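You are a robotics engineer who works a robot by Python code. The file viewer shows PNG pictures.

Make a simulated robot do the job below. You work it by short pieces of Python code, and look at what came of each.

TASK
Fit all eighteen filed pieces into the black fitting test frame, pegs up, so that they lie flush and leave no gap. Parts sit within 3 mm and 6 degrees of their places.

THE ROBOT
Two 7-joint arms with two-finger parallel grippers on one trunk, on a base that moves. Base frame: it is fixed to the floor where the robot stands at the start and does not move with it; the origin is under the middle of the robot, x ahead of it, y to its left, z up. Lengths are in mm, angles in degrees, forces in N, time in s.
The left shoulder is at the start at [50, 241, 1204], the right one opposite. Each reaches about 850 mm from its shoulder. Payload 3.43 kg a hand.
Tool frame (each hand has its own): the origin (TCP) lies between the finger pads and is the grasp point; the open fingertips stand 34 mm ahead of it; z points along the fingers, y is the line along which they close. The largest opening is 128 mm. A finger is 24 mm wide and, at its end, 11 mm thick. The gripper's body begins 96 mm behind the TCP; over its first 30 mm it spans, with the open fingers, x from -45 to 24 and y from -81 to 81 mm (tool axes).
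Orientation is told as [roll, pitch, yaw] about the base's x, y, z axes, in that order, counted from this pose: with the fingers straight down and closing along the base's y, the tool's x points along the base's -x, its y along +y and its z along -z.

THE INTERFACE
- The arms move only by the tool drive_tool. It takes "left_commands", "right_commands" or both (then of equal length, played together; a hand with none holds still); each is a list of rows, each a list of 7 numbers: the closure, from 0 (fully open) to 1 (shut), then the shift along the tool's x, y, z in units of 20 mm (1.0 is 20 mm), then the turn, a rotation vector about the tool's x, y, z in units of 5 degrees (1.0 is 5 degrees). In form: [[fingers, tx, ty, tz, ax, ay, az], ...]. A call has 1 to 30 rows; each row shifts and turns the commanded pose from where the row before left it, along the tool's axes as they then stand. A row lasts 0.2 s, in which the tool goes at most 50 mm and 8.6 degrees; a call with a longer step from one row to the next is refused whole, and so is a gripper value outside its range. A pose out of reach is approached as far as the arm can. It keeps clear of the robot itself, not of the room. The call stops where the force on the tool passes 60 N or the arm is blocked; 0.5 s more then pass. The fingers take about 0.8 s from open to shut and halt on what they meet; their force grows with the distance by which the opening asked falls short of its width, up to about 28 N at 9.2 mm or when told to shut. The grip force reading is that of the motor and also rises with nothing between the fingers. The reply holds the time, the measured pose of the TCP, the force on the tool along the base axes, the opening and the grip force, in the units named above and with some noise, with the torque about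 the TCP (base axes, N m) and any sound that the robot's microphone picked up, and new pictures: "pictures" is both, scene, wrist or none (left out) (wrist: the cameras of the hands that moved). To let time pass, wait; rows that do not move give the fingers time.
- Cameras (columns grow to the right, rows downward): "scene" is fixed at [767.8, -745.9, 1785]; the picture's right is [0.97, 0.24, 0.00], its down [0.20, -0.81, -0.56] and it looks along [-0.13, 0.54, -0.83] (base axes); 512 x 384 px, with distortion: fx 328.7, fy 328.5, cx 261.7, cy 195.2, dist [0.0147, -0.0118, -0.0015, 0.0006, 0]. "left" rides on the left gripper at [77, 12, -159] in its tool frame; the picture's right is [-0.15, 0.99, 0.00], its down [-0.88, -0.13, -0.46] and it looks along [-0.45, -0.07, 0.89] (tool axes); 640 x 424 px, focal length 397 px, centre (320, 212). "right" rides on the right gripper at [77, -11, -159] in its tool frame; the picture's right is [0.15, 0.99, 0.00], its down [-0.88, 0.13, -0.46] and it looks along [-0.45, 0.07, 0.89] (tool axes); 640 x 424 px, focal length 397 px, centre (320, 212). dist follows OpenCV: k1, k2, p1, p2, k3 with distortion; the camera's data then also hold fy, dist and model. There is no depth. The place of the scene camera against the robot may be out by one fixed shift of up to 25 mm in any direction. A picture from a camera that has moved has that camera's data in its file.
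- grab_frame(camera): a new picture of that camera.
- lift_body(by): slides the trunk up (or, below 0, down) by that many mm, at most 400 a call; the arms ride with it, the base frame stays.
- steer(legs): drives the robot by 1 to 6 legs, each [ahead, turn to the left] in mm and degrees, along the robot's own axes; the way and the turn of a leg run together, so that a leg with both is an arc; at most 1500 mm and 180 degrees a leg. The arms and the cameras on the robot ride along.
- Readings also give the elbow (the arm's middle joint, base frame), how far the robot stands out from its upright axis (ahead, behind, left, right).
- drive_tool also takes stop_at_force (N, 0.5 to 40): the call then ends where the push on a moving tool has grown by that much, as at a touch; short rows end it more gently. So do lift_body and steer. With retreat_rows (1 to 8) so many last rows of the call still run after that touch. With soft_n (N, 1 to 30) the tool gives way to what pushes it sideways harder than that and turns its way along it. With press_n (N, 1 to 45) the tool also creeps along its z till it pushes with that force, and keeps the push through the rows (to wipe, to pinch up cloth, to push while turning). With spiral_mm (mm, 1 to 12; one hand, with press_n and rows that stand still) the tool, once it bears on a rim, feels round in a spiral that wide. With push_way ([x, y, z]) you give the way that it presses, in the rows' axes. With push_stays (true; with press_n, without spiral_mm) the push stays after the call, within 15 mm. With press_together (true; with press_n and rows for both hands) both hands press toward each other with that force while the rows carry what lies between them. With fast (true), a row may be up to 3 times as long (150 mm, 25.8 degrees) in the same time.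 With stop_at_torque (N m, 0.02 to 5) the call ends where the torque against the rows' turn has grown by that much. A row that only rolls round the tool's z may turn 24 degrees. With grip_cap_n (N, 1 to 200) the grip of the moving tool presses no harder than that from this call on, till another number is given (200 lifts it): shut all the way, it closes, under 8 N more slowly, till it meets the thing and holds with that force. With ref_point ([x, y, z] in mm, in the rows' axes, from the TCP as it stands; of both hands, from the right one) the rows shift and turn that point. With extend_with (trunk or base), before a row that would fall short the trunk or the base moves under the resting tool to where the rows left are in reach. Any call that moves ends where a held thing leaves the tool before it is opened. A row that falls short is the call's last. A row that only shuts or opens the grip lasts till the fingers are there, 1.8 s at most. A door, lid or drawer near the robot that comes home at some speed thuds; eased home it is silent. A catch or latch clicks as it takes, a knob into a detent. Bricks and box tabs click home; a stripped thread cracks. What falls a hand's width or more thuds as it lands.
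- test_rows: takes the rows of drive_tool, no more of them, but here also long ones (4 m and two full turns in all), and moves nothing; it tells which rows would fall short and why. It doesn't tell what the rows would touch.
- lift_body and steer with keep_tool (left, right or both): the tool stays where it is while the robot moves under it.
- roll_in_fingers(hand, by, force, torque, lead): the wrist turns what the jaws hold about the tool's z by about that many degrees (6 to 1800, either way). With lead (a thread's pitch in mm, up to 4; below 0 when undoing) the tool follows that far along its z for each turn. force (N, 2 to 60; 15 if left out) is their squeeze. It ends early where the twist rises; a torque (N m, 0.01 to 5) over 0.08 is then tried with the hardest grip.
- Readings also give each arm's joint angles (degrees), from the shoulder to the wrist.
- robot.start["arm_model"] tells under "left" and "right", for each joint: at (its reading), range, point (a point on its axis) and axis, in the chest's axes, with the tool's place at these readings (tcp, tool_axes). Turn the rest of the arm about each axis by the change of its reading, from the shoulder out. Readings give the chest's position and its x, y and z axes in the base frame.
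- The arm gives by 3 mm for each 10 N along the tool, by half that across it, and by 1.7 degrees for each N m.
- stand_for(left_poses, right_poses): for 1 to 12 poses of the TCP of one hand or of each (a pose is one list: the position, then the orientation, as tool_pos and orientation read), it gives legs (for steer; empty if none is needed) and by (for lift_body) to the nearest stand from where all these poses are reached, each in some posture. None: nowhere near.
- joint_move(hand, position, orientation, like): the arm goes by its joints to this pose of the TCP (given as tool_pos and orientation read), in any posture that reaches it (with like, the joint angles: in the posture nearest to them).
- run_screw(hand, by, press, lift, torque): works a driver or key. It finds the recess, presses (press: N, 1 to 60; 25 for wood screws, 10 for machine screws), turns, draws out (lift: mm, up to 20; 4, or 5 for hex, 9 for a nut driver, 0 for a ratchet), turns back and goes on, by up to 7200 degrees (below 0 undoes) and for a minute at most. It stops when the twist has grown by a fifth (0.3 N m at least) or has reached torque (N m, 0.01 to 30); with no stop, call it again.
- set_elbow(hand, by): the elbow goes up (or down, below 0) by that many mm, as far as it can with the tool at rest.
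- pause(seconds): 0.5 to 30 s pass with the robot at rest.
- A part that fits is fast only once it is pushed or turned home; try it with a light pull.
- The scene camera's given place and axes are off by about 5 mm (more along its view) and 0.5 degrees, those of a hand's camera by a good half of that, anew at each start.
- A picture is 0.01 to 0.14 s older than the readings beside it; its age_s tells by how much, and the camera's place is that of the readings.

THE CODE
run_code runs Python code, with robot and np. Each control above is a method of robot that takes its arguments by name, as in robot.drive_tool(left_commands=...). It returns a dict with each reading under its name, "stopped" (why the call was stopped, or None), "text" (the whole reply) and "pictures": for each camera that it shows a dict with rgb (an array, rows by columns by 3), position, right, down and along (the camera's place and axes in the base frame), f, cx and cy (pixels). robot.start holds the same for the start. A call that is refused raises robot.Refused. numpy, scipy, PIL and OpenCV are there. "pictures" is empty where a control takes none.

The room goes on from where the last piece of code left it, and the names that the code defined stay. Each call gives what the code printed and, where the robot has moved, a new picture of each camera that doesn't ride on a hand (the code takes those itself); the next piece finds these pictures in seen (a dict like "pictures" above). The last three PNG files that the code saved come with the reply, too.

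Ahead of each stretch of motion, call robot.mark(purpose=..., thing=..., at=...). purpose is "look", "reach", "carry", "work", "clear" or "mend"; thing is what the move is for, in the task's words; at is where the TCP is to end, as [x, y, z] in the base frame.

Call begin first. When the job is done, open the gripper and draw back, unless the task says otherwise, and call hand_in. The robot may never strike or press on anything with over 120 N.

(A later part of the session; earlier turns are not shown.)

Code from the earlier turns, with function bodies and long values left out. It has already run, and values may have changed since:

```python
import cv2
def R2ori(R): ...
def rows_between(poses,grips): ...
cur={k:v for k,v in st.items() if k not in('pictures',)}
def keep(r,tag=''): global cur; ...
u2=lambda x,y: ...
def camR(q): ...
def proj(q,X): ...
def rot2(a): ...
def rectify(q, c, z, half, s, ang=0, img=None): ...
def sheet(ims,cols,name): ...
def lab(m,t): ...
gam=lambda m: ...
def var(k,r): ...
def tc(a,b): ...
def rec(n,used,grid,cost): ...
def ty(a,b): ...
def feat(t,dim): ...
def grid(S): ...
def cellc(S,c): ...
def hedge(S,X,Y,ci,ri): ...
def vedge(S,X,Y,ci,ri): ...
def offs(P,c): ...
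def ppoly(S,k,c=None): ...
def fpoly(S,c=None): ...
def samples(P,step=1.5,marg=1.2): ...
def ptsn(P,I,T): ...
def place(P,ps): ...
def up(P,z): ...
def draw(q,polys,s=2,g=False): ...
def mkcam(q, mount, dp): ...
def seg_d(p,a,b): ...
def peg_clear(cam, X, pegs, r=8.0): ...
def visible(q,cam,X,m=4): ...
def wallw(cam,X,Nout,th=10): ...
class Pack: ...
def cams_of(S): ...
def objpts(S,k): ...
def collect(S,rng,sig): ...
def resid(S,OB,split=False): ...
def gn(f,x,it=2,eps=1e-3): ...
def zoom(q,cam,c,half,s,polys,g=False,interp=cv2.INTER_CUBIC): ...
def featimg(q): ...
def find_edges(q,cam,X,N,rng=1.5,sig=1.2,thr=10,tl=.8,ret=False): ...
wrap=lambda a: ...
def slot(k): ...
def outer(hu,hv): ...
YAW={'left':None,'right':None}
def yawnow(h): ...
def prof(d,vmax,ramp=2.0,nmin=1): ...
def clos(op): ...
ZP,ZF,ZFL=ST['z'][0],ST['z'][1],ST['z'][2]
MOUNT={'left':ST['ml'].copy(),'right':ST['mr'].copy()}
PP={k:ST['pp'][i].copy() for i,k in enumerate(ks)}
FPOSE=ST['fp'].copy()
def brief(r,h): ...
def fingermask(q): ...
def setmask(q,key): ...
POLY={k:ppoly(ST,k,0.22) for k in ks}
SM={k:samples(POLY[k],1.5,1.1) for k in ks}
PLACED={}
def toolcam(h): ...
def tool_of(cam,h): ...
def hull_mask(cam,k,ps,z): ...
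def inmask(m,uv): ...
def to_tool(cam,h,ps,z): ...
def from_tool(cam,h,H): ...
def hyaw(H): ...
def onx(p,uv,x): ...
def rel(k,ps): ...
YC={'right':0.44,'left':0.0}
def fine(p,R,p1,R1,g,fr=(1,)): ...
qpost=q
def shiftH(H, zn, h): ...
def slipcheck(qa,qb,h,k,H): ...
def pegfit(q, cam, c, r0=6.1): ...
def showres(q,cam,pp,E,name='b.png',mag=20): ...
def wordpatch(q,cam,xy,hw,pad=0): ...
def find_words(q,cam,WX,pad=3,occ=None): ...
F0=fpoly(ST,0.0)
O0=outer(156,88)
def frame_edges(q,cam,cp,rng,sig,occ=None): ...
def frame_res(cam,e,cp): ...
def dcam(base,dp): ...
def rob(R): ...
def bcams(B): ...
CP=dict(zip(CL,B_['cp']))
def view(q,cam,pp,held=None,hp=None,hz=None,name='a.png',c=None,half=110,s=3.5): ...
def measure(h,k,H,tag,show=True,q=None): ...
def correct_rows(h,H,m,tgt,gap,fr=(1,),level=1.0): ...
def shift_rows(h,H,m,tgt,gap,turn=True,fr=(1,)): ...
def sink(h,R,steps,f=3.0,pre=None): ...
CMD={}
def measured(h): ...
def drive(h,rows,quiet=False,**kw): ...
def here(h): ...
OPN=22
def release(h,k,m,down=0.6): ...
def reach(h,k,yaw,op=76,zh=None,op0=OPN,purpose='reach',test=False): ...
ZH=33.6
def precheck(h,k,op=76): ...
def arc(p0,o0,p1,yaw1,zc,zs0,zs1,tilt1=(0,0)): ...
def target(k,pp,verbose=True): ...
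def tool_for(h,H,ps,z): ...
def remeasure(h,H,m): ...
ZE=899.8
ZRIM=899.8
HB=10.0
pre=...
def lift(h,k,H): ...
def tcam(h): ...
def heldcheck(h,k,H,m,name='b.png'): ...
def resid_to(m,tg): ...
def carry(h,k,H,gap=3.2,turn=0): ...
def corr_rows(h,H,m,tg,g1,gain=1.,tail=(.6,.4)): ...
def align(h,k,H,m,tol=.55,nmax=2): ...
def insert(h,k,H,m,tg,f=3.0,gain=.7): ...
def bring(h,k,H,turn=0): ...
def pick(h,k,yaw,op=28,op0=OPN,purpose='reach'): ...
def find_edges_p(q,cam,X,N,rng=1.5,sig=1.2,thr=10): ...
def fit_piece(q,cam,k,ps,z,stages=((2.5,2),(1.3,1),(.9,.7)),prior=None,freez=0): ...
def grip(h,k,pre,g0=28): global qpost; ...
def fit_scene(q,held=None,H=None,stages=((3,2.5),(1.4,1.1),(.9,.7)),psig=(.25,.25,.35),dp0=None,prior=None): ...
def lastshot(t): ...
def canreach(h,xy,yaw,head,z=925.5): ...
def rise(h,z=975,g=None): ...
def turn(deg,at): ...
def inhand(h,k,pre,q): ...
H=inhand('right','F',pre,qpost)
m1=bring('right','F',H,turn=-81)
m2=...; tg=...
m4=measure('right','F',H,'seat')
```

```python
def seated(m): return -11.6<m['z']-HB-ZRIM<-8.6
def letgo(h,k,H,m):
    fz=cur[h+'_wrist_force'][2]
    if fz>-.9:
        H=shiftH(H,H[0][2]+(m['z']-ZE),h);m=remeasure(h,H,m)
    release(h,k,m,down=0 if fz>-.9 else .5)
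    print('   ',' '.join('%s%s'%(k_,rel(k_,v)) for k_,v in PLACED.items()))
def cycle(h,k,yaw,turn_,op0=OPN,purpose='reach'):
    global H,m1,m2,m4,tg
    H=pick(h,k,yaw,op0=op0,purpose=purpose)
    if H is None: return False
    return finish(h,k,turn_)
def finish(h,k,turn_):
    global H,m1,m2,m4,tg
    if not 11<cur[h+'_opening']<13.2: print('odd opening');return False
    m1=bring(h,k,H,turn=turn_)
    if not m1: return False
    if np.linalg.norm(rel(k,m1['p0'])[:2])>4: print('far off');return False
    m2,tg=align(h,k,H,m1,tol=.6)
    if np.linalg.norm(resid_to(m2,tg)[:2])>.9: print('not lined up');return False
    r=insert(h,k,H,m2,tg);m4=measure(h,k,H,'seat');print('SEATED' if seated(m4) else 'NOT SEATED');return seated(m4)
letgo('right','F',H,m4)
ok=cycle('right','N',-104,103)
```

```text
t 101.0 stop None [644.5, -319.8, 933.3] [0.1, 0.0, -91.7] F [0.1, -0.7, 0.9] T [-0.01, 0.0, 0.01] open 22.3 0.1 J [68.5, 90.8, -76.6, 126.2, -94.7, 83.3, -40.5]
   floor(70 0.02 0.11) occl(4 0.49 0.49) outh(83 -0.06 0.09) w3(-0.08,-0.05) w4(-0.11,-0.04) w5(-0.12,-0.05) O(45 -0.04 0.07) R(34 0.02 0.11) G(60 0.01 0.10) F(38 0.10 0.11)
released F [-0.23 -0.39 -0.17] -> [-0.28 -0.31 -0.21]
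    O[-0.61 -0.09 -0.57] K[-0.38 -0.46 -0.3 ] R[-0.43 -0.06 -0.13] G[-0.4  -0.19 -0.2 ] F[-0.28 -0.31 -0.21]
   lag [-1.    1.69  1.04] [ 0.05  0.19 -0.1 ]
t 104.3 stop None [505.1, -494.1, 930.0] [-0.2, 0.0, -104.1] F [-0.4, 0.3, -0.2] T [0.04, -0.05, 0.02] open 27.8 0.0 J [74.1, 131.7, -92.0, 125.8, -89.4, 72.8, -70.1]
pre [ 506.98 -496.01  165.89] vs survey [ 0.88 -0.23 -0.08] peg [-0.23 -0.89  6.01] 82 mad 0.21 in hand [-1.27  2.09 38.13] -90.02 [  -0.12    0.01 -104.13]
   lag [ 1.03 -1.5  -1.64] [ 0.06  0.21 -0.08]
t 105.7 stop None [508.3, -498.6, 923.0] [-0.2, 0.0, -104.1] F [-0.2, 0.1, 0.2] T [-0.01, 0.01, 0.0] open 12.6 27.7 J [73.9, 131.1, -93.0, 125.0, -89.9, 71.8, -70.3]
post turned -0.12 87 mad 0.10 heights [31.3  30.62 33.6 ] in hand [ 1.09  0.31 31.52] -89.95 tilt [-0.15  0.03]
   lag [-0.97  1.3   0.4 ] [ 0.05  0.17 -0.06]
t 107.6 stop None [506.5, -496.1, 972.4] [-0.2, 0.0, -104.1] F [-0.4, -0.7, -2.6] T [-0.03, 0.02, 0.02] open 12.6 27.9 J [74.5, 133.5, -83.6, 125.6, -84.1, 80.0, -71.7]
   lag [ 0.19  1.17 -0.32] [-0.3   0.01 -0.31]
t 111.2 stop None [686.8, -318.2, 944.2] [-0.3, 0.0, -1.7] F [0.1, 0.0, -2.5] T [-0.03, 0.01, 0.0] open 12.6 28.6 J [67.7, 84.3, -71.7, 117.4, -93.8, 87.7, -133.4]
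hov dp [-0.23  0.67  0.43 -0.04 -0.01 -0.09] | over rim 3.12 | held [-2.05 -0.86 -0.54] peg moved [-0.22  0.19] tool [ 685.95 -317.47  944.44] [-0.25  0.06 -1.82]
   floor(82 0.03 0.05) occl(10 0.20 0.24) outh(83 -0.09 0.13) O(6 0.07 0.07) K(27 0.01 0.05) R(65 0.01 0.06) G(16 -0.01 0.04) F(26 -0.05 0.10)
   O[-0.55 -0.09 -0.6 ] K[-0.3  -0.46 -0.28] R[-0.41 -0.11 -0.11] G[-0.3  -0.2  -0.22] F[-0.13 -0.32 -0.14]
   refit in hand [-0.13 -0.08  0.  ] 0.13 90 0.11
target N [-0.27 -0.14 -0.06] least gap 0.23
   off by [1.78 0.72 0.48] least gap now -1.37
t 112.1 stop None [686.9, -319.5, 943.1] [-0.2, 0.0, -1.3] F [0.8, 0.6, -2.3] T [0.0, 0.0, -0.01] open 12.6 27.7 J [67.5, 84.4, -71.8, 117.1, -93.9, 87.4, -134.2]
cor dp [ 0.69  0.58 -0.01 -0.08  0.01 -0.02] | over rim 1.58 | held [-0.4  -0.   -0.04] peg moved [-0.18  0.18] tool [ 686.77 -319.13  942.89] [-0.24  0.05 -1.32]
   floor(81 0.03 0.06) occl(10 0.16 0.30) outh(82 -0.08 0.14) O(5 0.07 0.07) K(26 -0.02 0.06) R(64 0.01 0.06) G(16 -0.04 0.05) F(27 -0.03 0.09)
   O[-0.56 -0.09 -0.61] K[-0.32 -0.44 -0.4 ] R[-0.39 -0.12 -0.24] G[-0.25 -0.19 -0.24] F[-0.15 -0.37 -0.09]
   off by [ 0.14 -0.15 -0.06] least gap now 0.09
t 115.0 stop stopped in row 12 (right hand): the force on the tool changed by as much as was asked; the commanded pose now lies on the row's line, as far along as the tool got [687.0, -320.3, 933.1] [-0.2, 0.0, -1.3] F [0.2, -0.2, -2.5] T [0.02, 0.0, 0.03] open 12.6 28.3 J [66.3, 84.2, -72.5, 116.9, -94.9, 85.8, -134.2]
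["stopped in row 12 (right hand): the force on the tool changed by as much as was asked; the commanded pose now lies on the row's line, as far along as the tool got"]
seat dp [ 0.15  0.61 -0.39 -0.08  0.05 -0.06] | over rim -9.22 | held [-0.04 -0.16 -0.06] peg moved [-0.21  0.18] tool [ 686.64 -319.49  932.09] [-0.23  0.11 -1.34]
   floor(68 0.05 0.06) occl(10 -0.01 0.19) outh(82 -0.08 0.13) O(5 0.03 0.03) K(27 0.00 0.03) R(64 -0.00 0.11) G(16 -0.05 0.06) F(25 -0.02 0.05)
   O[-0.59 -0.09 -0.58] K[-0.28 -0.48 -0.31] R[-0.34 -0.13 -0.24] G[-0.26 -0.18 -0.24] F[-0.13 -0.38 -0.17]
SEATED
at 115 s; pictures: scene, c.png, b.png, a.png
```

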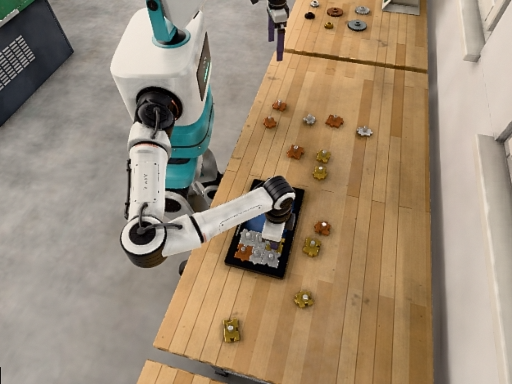

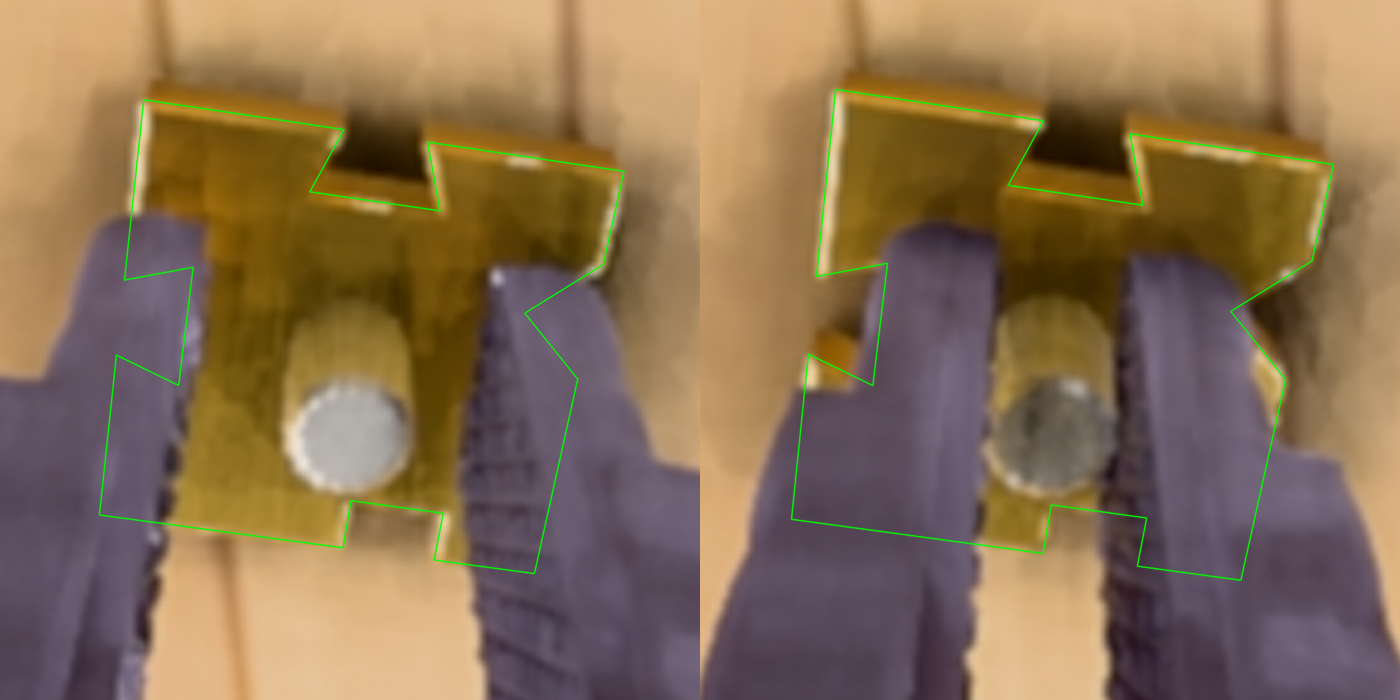

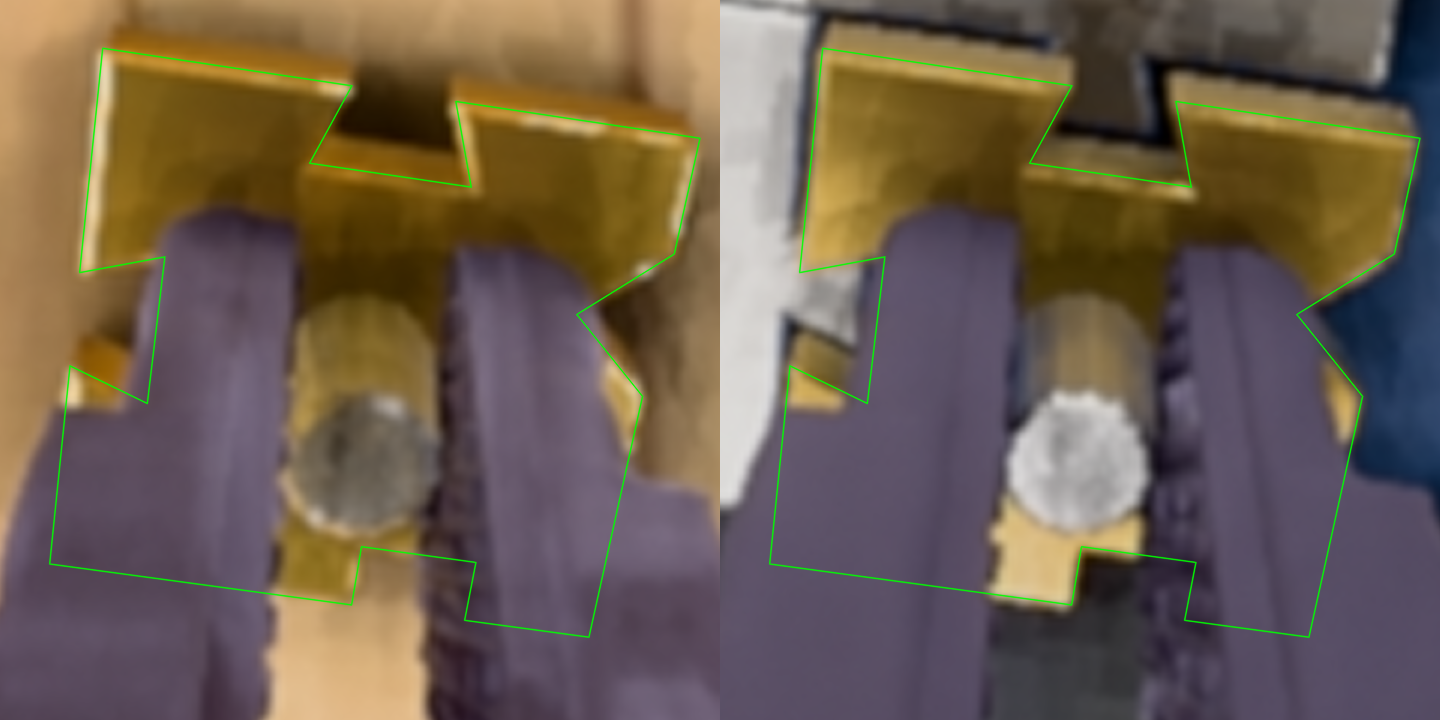

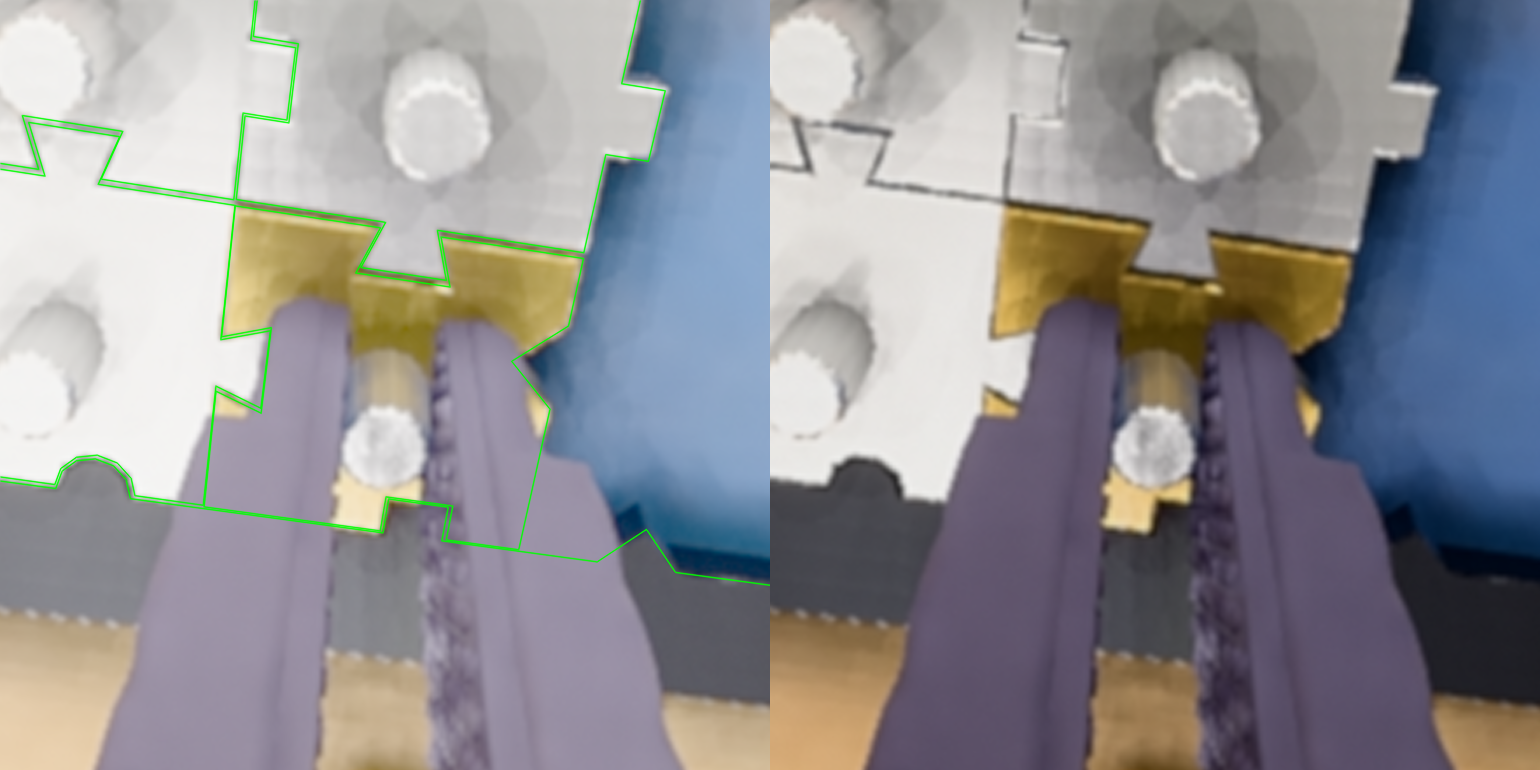

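```python
def reach(h,k,yaw,op=76,zh=None,op0=OPN,purpose='reach',test=False):
    p,o=here(h);T=np.r_[PP[k][:2],ZP+(ZH+3 if zh is None else zh)]
    ps,a=arc(p,o,T+[0,0,1.5],yaw,976,958,957);ps+=[(T+[0,0,dz],ps[-1][1]) for dz in (.4,0)];n=len(ps)-1
    if n>30: print('rows',n);return None
    g=[clos(op0) if op0 and i<a else clos(op) for i in range(n)]
    rows=rows_between(ps,g);tx=robot.test_rows(**{h+'_commands':rows})['text']
    if 'short' in tx or test: print(n,tx);return None
    robot.mark(purpose=purpose,thing='filed piece',at=[float(T[0]),float(T[1]),float(ZP+ZH)])
    r=drive(h,rows);YAW[h]=yaw;return r
def brief(r,h):
    print('t',r['t'],(r['stopped'] or '')[:75],r[h+'_tool_pos'],r[h+'_orientation'],'F',r[h+'_wrist_force'],'open',r[h+'_opening'],'J',np.round(r[h+'_joint angles']).astype(int).tolist())
    ex=[l for l in r['text'].split('\n') if not any(l.startswith(s) for s in ('t:','left_','right_','left joints','right joints','trunk','robot x','stands','chest','stopped in row'))]
    if ex: print(ex)
letgo('right','N',H,m4)
ok=cycle('right','B',25,-116)
```

```text
t 115.8  [686.7, -320.7, 932.9] [-0.1, 0.0, -1.3] F [0.0, 0.1, 1.5] open 22.1 J [66, 84, -72, 117, -95, 86, -134]
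   floor(66 0.03 0.04) occl(10 -0.10 0.25) outh(74 -0.06 0.11) O(5 0.03 0.03) K(27 -0.01 0.08) R(59 -0.02 0.06) G(16 -0.06 0.08) F(27 0.00 0.07) N(7 -0.02 0.10)
released N [-0.04 -0.16 -0.06] -> [-0.02 -0.14 -0.04]
    O[-0.53 -0.09 -0.62] K[-0.23 -0.46 -0.34] R[-0.2  -0.22 -0.17] G[-0.2  -0.17 -0.24] F[-0.11 -0.36 -0.09] N[-0.02 -0.14 -0.04]
   lag [-2.89  0.69 -0.66] [ 0.22 -0.23  0.  ]
t 120.8  [548.2, 185.2, 928.3] [0.1, -0.3, 25.0] F [0.1, 1.3, -0.7] open 28.1 J [79, -7, -88, 91, -101, 94, -96]
pre [551.1  184.36  25.19] vs survey [ 0.02 -0.15  0.11] peg [0.49 0.31 5.66] 58 mad 0.18 in hand [-2.72 -2.34 35.8 ] 179.76 [ 0.14 -0.25 24.95]
   lag [-0.25 -1.34 -0.33] [ 0.04  0.28 -0.  ]
t 122.4  [553.9, 182.1, 926.3] [0.1, 0.3, 25.0] F [0.4, -0.1, -0.2] open 12.3 J [79, -7, -88, 90, -101, 94, -97]
post turned 0.09 77 mad 0.10 heights [34.57 32.96 33.6 ] in hand [ 1.19  0.28 33.64] 179.70 tilt [0.14 0.34]
   lag [ 0.5   0.02 -1.3 ] [ 0.12  0.27 -0.  ]
t 124.2  [554.6, 183.2, 970.7] [0.2, 0.3, 25.0] F [-0.1, 0.6, -2.3] open 12.3 J [83, -7, -83, 90, -97, 97, -96]
   lag [ 1.64  0.15 -0.24] [-0.01 -0.2   0.3 ]
t 128.5  [606.1, -274.3, 946.4] [0.2, 0.0, -91.4] F [0.9, 0.2, -1.8] open 12.3 J [70, 89, -76, 137, -95, 86, -29]
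hov dp [-2.53  0.27  0.23 -0.06 -0.03 -0.05] | over rim 3.18 | held [-0.34 -0.8   0.18] peg moved [-0.33 -0.26] tool [ 603.47 -274.26  946.62] [  0.2   -0.01 -91.45]
   floor(55 0.07 0.11) occl(6 0.27 0.27) outh(93 -0.14 0.16) w1(0.02,-0.07) w2(-0.02,-0.06) w3(-0.08,-0.07) w4(-0.09,0.01) w5(-0.10,0.01) R(21 0.03 0.07) F(20 0.00 0.16) N(75 0.04 0.14)
   R[-0.23 -0.2  -0.16] F[-0.19 -0.41  0.02] N[-0.07  0.14 -0.26]
   refit in hand [0.1  0.06 0.  ] -0.03 77 0.14
target B [-0.17  0.08 -0.07] least gap 0.33
   off by [ 0.16  0.88 -0.25] least gap now -0.36
t 129.4  [605.5, -275.8, 944.6] [0.1, 0.0, -91.7] F [0.6, 0.6, -1.3] open 12.3 J [69, 89, -76, 137, -95, 86, -28]
cor dp [-1.53  0.94  0.18 -0.04 -0.04 -0.18] | over rim 1.35 | held [-0.04 -0.51 -0.32] peg moved [-0.34 -0.21] tool [ 603.78 -274.57  944.8 ] [  0.14   0.   -91.95]
   floor(54 0.08 0.13) occl(5 0.31 0.31) outh(92 -0.12 0.13) w1(0.01,-0.06) w2(-0.05,-0.03) w3(-0.10,-0.13) w4(-0.08,0.01) R(21 -0.02 0.06) F(19 0.02 0.06) N(68 0.06 0.09)
   R[-0.24 -0.23 -0.16] F[-0.18 -0.37 -0.06] N[-0.02  0.12 -0.13]
   off by [-0.13  0.59  0.25] least gap now -0.11
t 130.0  [606.0, -275.0, 944.2] [0.1, 0.0, -91.7] F [-0.3, -1.1, -1.7] open 12.3 J [69, 89, -76, 136, -95, 86, -28]
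cor dp [-1.48  0.04 -0.47 -0.01 -0.01 -0.12] | over rim 0.53 | held [-0.28  0.57 -0.31] peg moved [-0.33 -0.29] tool [ 604.88 -274.37  943.98] [  0.12   0.02 -91.94]
   floor(54 0.09 0.14) occl(5 0.29 0.29) outh(92 -0.11 0.12) w1(0.01,-0.04) w2(-0.02,-0.04) w3(-0.10,-0.07) w4(-0.07,0.02) w5(-0.11,-0.02) R(21 0.02 0.07) F(20 0.03 0.14) N(67 0.07 0.14)
   R[-0.22 -0.19 -0.14] F[-0.22 -0.37 -0.04] N[-0.04  0.14 -0.14]
   off by [ 0.11 -0.49  0.25] least gap now 0.17
t 132.8 stopped in row 12 (right hand): the force on the tool changed by as much as [605.6, -275.0, 934.9] [0.1, 0.0, -91.7] F [0.3, -0.3, -1.0] open 12.3 J [68, 89, -77, 136, -97, 84, -28]
seat dp [-1.47  0.52 -0.57 -0.   -0.01 -0.17] | over rim -9.50 | held [-0.01  0.04 -0.31] peg moved [-0.15  0.04] tool [ 604.32 -274.62  933.94] [  0.15   0.01 -91.93]
   floor(54 0.09 0.14) occl(5 0.26 0.26) outh(86 -0.12 0.14) w1(0.00,-0.04) w2(-0.04,-0.06) w3(-0.08,-0.03) w4(-0.07,0.01) w5(-0.10,-0.02) R(14 0.00 0.03) F(20 0.02 0.12) N(67 0.03 0.09)
   R[-0.23 -0.2  -0.14] F[-0.18 -0.41 -0.  ] N[-0.01  0.17 -0.12]
SEATED
at 133 s; pictures: scene, c.png, b.png, a.png
```

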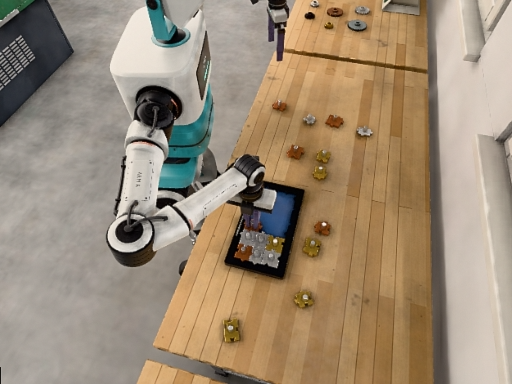

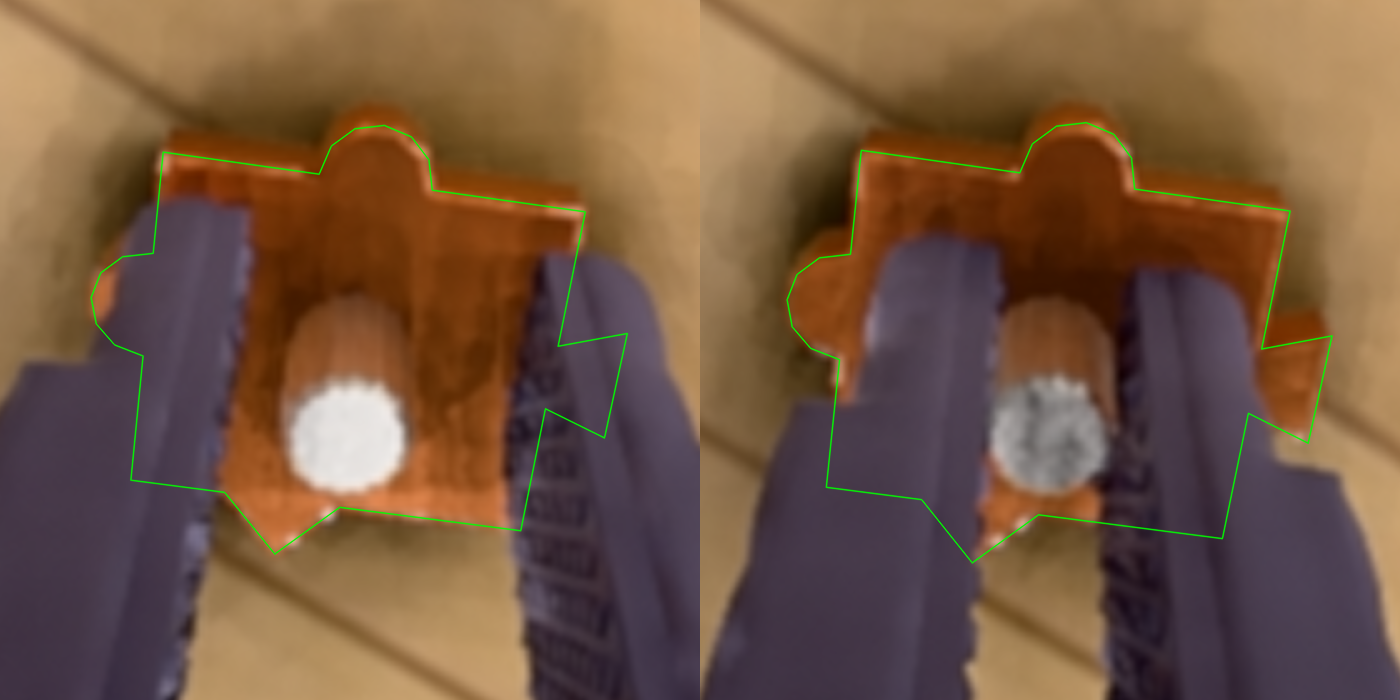

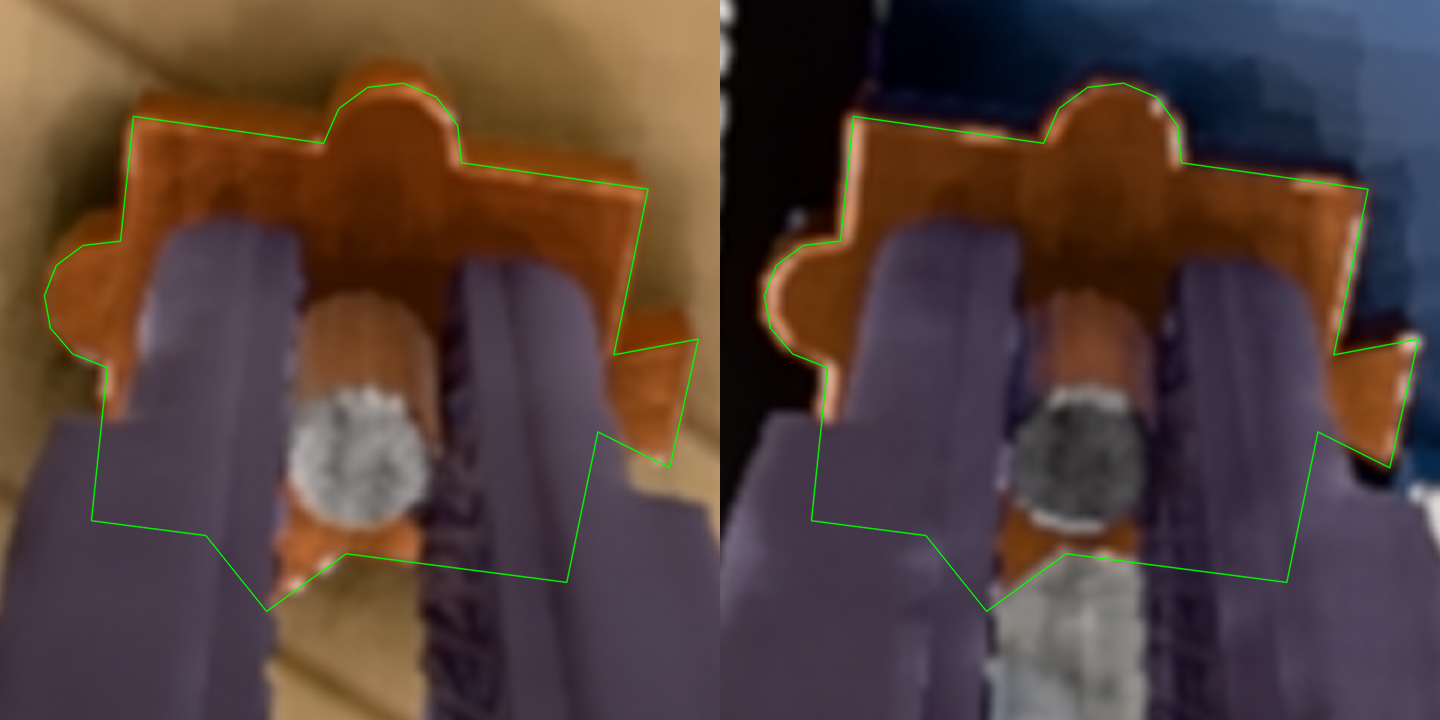

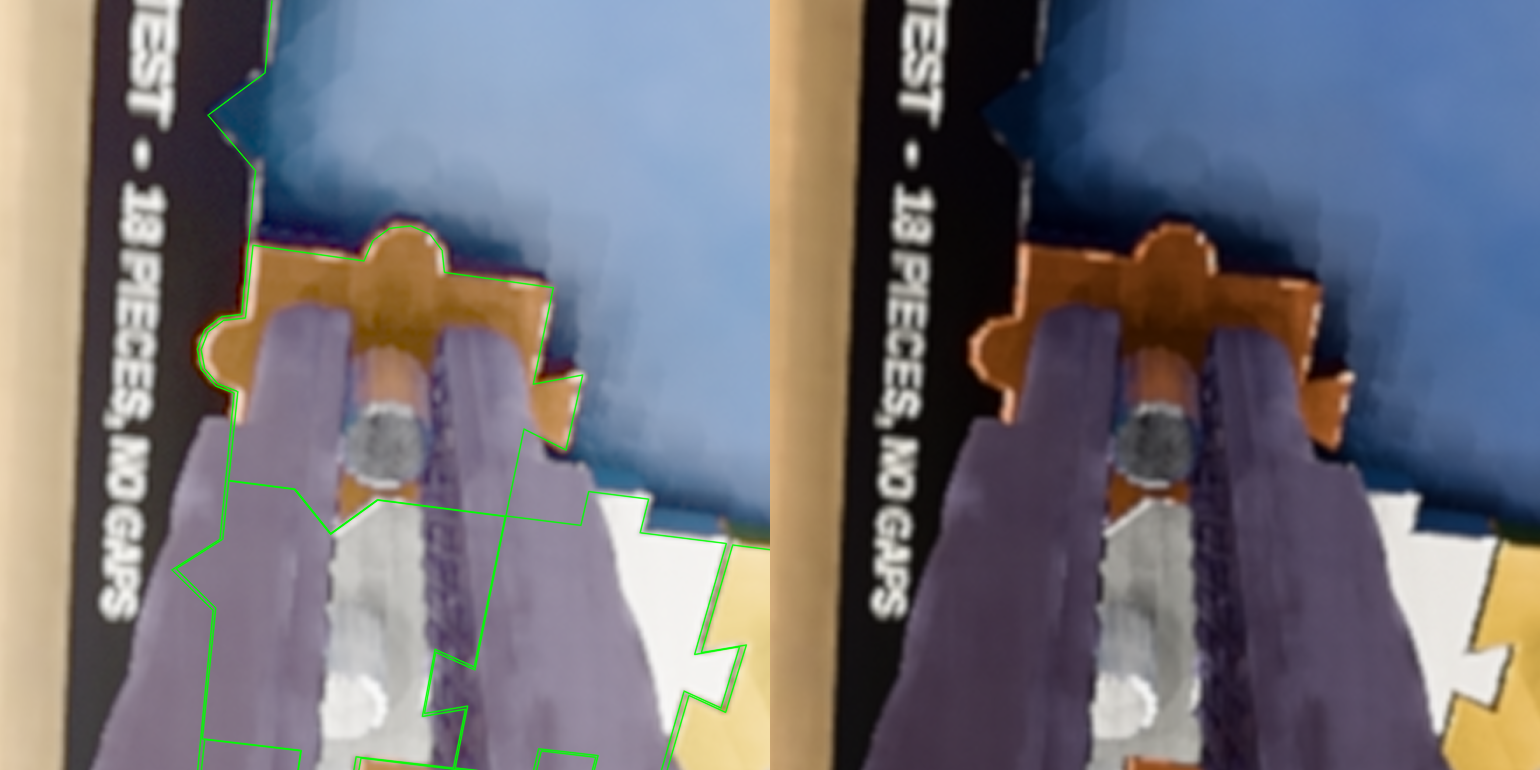

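```python
def align(h,k,H,m,tol=.5,nmax=2):
    for i in range(nmax+1):
        tg,gapf=target(k,m['pp'],i==0);e=resid_to(m,tg);g=m['z']-HB-ZRIM
        print('   off by',e,'least gap now %.2f'%gapf(m['p0']))
        if (np.linalg.norm(e[:2])<(tol if i==0 else .75) and abs(e[2])<.6 and g<4.2) or i==nmax: return m,tg
        rows,_=corr_rows(h,H,m,tg,1.9 if i==0 else max(1.2,min(g-.3,1.7)),gain=1 if i==0 else .7)
        drive(h,rows,quiet=True);m=measure(h,k,H,'cor',show=False)
letgo('right','B',H,m4)
ok=cycle('right','P',-59,-123)
```

```text
t 133.8  [605.6, -275.1, 934.6] [0.2, 0.0, -91.3] F [0.2, -0.9, -0.4] open 22.2 J [68, 89, -77, 136, -97, 84, -29]
   floor(55 0.08 0.11) occl(5 0.28 0.28) outh(80 -0.11 0.13) w1(-0.02,-0.04) w2(-0.03,-0.03) w3(-0.10,-0.08) R(12 0.01 0.03) F(6 0.16 0.27) N(69 -0.00 0.06) B(40 0.14 0.16)
released B [-0.01  0.04 -0.31] -> [-0.14  0.09 -0.26]
    O[-0.53 -0.09 -0.62] K[-0.23 -0.46 -0.34] R[-0.22 -0.19 -0.15] G[-0.2  -0.17 -0.24] F[-0.2  -0.41  0.01] N[ 0.09  0.26 -0.17] B[-0.14  0.09 -0.26]
   lag [ 0.67  0.61 -1.16] [ 0.  -0.   0.1]
t 137.4  [799.7, -454.7, 927.8] [0.0, 0.0, -58.9] F [0.1, 0.5, -0.3] open 28.3 J [67, 75, -68, 75, -96, 88, -110]
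pre [ 799.66 -454.45   31.51] vs survey [0.63 0.86 0.13] peg [-0.08 -0.42  5.78] 50 mad 0.06 in hand [-0.04 -0.4  36.2 ] 89.54 [  0.03   0.01 -58.95]
   lag [0.33 0.79 0.87] [-0.04  0.07  0.08]
t 138.8  [798.9, -454.8, 927.0] [-0.1, 0.0, -58.9] F [0.4, 1.0, -0.6] open 12.2 J [67, 75, -68, 75, -96, 88, -110]
post turned -0.11 52 mad 0.08 heights [34.43 32.29 33.6 ] in hand [-0.32  0.19 33.54] 89.64 tilt [-0.04  0.05]
   lag [ 0.47 -0.07 -0.2 ] [ 0.02 -0.03  0.06]
t 140.6  [799.1, -455.5, 971.8] [0.0, 0.0, -58.9] F [0.1, -0.2, -1.4] open 12.2 J [71, 76, -66, 76, -96, 95, -110]
   lag [ 1.07 -0.67 -1.74] [ 0.01  0.3  -0.12]
t 144.8  [646.1, -274.7, 944.8] [0.0, -0.3, 177.9] F [0.7, 0.1, -1.9] open 12.2 J [61, 83, -65, 128, -95, 89, 58]
hov dp [ 1.52  2.28  0.5  -0.   -0.01  0.  ] | over rim 1.93 | held [-1.25  2.06 -0.45] peg moved [0.2  0.19] tool [ 647.25 -272.96  945.26] [  0.05  -0.26 177.86]
   floor(71 -0.04 0.09) occl(45 -0.21 0.26) outh(95 0.05 0.12) O(21 -0.02 0.06) K(16 -0.04 0.05) R(46 -0.02 0.05) N(38 0.02 0.09)
   O[-0.64 -0.09 -0.59] K[-0.38 -0.41 -0.34] R[-0.29 -0.03 -0.15] F[-0.22 -0.39  0.01] N[ 0.11  0.35 -0.17]
   refit in hand [ 0.09 -0.05 -0.  ] -0.36 53 0.12
target P [-0.16  0.03 -0.27] least gap 0.14
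   off by [ 1.09 -2.03  0.18] least gap now -1.85
t 145.5  [642.4, -275.9, 946.0] [0.0, -0.3, 178.0] F [-0.7, -0.3, -1.0] open 12.2 J [60, 84, -65, 128, -95, 89, 58]
cor dp [-2.78  1.85 -0.4   0.02 -0.05 -0.01] | over rim 2.41 | held [ 0.11 -4.47 -0.35] peg moved [0.1  0.22] tool [ 640.68 -274.18  945.75] [  0.04  -0.25 177.96]
   floor(117 -0.03 0.06) occl(50 0.00 0.07) outh(113 0.09 0.11) O(64 -0.04 0.06) K(27 -0.00 0.04) R(62 -0.02 0.11) G(6 -0.05 0.05) N(54 -0.02 0.21) B(10 -0.10 0.18)
   O[-0.54  0.1  -0.58] K[-0.34 -0.41 -0.36] R[-0.36 -0.14 -0.11] G[-0.2  -0.11 -0.2 ] F[-0.24 -0.32  0.01] N[ 0.1   0.27 -0.14] B[-0.09  0.18 -0.17]
   off by [-0.29  4.57  0.12] least gap now -4.22
t 146.3  [647.3, -275.5, 945.7] [0.1, 0.0, 178.3] F [1.3, 0.0, -1.9] open 12.2 J [60, 83, -65, 128, -95, 89, 58]
cor dp [-3.31  2.49 -0.8   0.07 -0.1   0.16] | over rim 1.04 | held [-0.55 -0.72  0.09] peg moved [0.33 0.13] tool [ 644.2  -273.62  944.37] [  0.     0.17 178.4 ]
   floor(122 -0.03 0.05) occl(59 -0.00 0.04) outh(120 0.08 0.10) O(62 -0.03 0.06) K(26 -0.00 0.02) R(62 -0.02 0.09) G(5 -0.03 0.03) N(54 0.04 0.15) B(10 -0.11 0.18)
   O[-0.55  0.08 -0.53] K[-0.37 -0.43 -0.39] R[-0.37 -0.03 -0.23] G[-0.19 -0.13 -0.22] F[-0.17 -0.32  0.01] N[0.07 0.4  0.02] B[-0.08  0.19 -0.17]
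   off by [ 0.41  0.82 -0.34] least gap now -0.50
not lined up
at 146 s; pictures: scene, c.png, a.png, b.png
```

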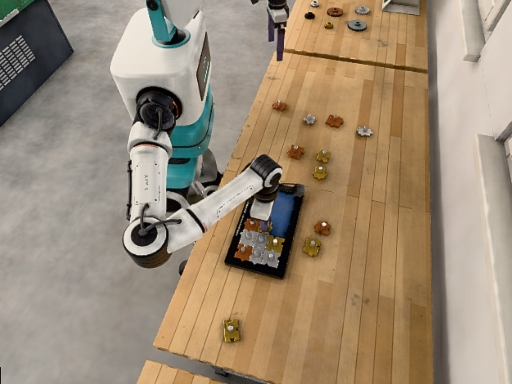

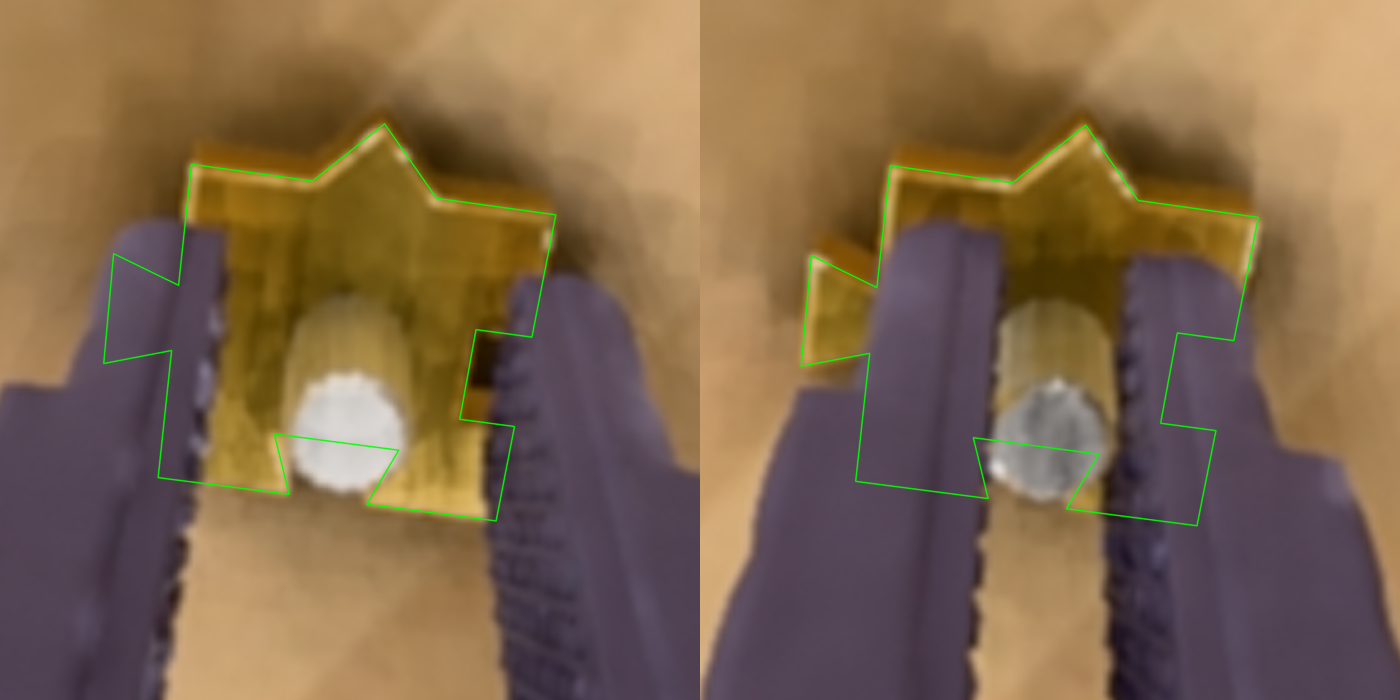

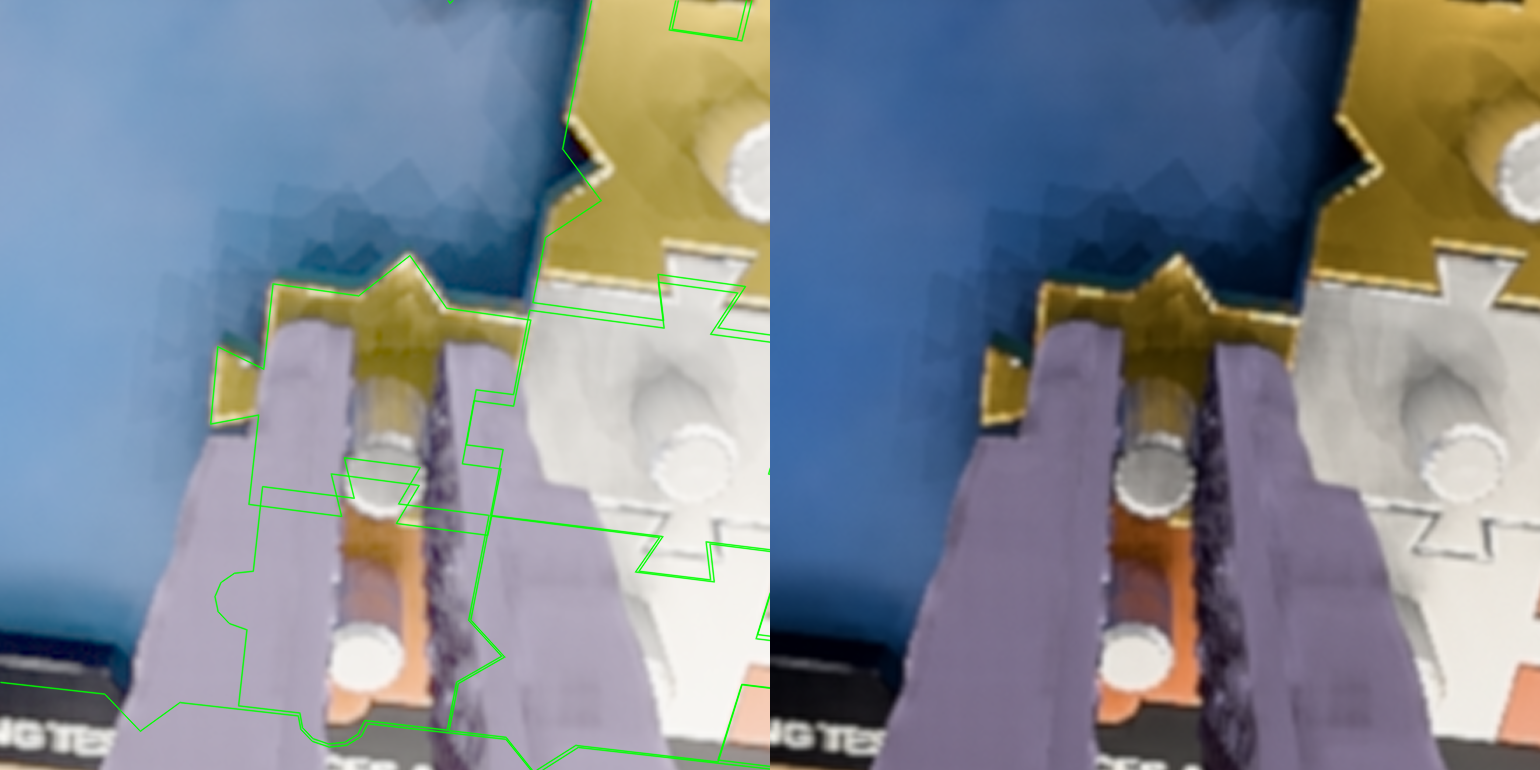

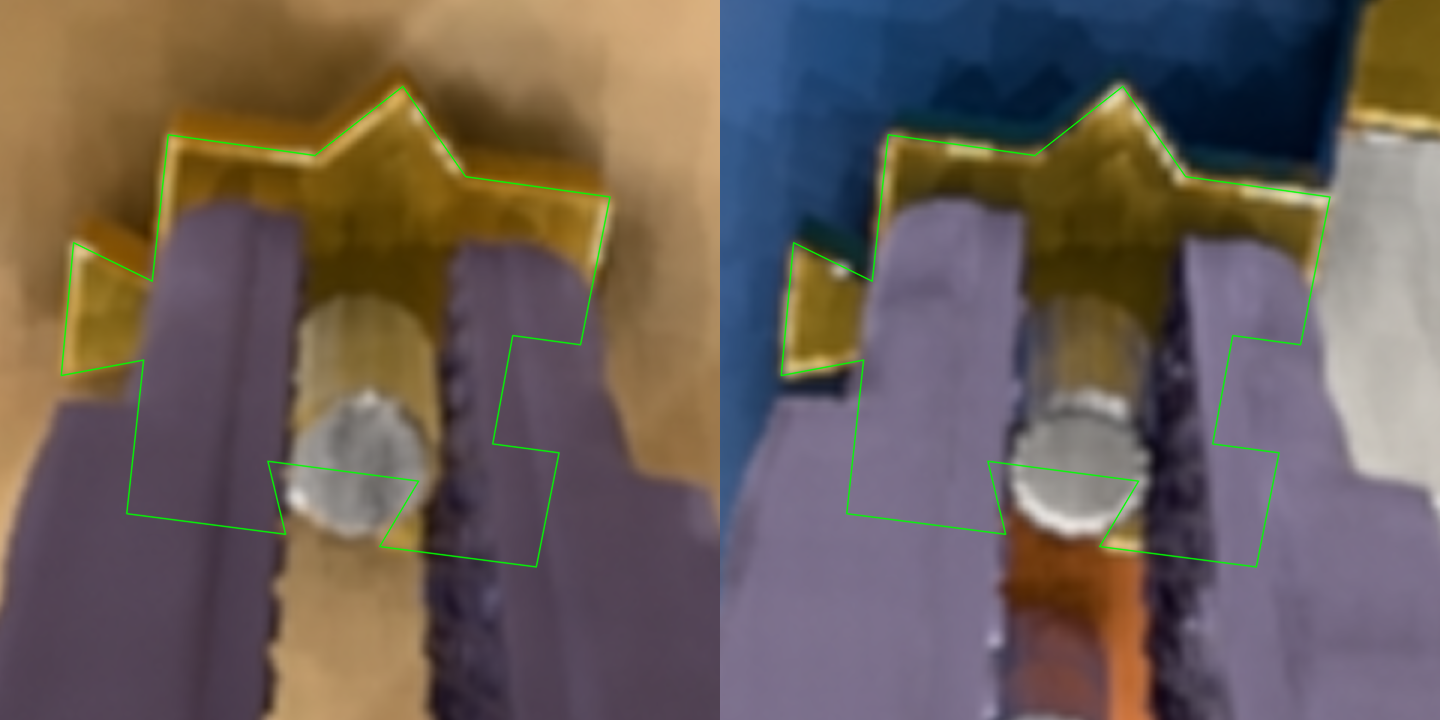

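```python
def coarse(q,held=None,H=None,R=7):
    h=q['hand'];cam=mkcam(q,MOUNT[h],np.zeros(6));Xs=[];Ns=[];Ws=[]
    for c in ['floor','occl','outw','outh']:
        k='outer' if c[:3]=='out' else 'frame'
        Y,N=ptsn(place(O0 if k=='outer' else F0,FPOSE),*SM[k]);X=up(Y+N*CP[c][0],CP[c][1]);ww=wallw(cam,X,N if k=='outer' else -N)
        ok={'floor':ww>2.2,'occl':ww<-.1,'outw':ww>0,'outh':ww<=0}[c]
        if k=='frame':
            for n,v in PLACED.items(): ok&=np.abs((Y-v[:2])@rot2(FPOSE[2])).max(1)>33
        Xs.append(X[ok]);Ns.append(N[ok])
    for k,v in PLACED.items():
        Y,N=ptsn(place(POLY[k],v),*SM[k]);Xs.append(up(Y,ZE));Ns.append(N)
    X=np.vstack(Xs);N=np.vstack(Ns);ok=visible(q,cam,X,10)
    if held: ok&=~inmask(cv2.dilate(hull_mask(cam,held,*from_tool(cam,h,H)),np.ones((15,15))),proj(cam,X))
    X=X[ok];N=up(N[ok],0);g=np.arange(-R,R+.01,.5);D=np.array([(a,b,0) for a in g for b in g]);im=cv2.GaussianBlur(q['img'],(0,0),.8)
    def at(W): uv=proj(cam,W).astype(np.float32);return cv2.remap(im,uv[...,0],uv[...,1],cv2.INTER_LINEAR)
    W=X[None]-D[:,None];S=np.sqrt(np.minimum(np.linalg.norm(at(W+.6*N)-at(W-.6*N),axis=2),60)).mean(1)
    return np.r_[D[S.argmax()],0,0,0]
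_fs=fit_scene
def fit_scene(q,held=None,H=None,**kw):
    return _fs(q,held,H,stages=((1.6,1.3),(1.2,1),(.9,.7)),dp0=coarse(q,held,H),**kw)
for t in ['hovP','corP','hovB','hovN','hovF']: print(t,coarse(lastshot(t),'P',H)[:2] if t[-1]=='P' else '')
m2=measure('right','P',H,'cor',q=m2['q'])
m2,tg=align('right','P',H,m2,tol=.6,nmax=1)
if np.linalg.norm(resid_to(m2,tg)[:2])<.8:
    r=insert('right','P',H,m2,tg);m4=measure('right','P',H,'seat');print(seated(m4))
```

```text
hovP [-3.5  2.5]
corP [-2.5  2.5]
hovB 
hovN 
hovF 
cor dp [-3.3   2.48 -0.8   0.07 -0.1   0.16] | over rim 1.04 | held [-0.55 -0.72  0.09] peg moved [0.33 0.13] tool [ 644.2  -273.62  944.37] [ -0.     0.17 178.41]
   floor(122 -0.03 0.06) occl(59 0.00 0.03) outh(120 0.08 0.10) O(62 -0.02 0.06) K(26 -0.00 0.02) R(62 -0.02 0.09) G(5 0.02 0.05) N(54 0.05 0.15) B(10 -0.12 0.19)
   O[-0.55  0.08 -0.53] K[-0.37 -0.43 -0.39] R[-0.38 -0.03 -0.23] G[-0.19 -0.15 -0.23] F[-0.16 -0.32  0.01] N[0.07 0.4  0.03] B[-0.08  0.19 -0.17]
target P [-0.14  0.1  -0.25] least gap 0.13
   off by [ 0.41  0.82 -0.34] least gap now -0.50
t 147.0  [646.9, -274.2, 945.9] [0.0, -0.1, 177.8] F [0.3, 0.4, -1.7] open 12.2 J [60, 83, -64, 128, -95, 89, 58]
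cor dp [-2.61  1.73 -0.27  0.02 -0.03  0.08] | over rim 1.61 | held [-0.35 -0.61 -0.48] peg moved [0.25 0.23] tool [ 644.4  -273.84  944.95] [ -0.01   0.01 177.83]
   floor(122 -0.04 0.07) occl(64 -0.02 0.05) outh(121 0.08 0.10) O(62 -0.05 0.06) K(26 -0.01 0.04) R(62 -0.02 0.10) G(5 -0.07 0.07) N(54 0.01 0.13) B(10 -0.11 0.16)
   O[-0.55  0.11 -0.56] K[-0.33 -0.4  -0.37] R[-0.34 -0.14 -0.13] G[-0.2  -0.11 -0.2 ] F[-0.18 -0.32  0.01] N[ 0.07  0.42 -0.16] B[-0.08  0.19 -0.17]
   off by [0.2  0.71 0.24] least gap now -0.40
t 150.0 stopped in row 12 (right hand): the force on the tool changed by as much as [649.1, -274.5, 934.3] [-0.1, 0.0, 178.2] F [0.0, 0.4, -0.1] open 12.2 J [59, 83, -65, 128, -97, 87, 58]
seat dp [-3.46  1.47 -0.23  0.01 -0.04  0.02] | over rim -9.89 | held [-0.23  0.63 -0.08] peg moved [0.27 0.17] tool [ 645.62 -273.97  933.45] [ -0.     0.02 178.23]
   floor(125 -0.02 0.05) occl(66 -0.01 0.04) outh(99 0.08 0.13) O(59 -0.06 0.07) K(27 -0.01 0.03) R(61 -0.03 0.11) N(55 0.02 0.16) B(10 -0.21 0.23)
   O[-0.59  0.1  -0.54] K[-0.38 -0.41 -0.37] R[-0.36 -0.13 -0.09] F[-0.2  -0.32  0.01] N[ 0.07  0.38 -0.15] B[-0.09  0.22 -0.16]
True
at 150 s; pictures: scene, a.png
```

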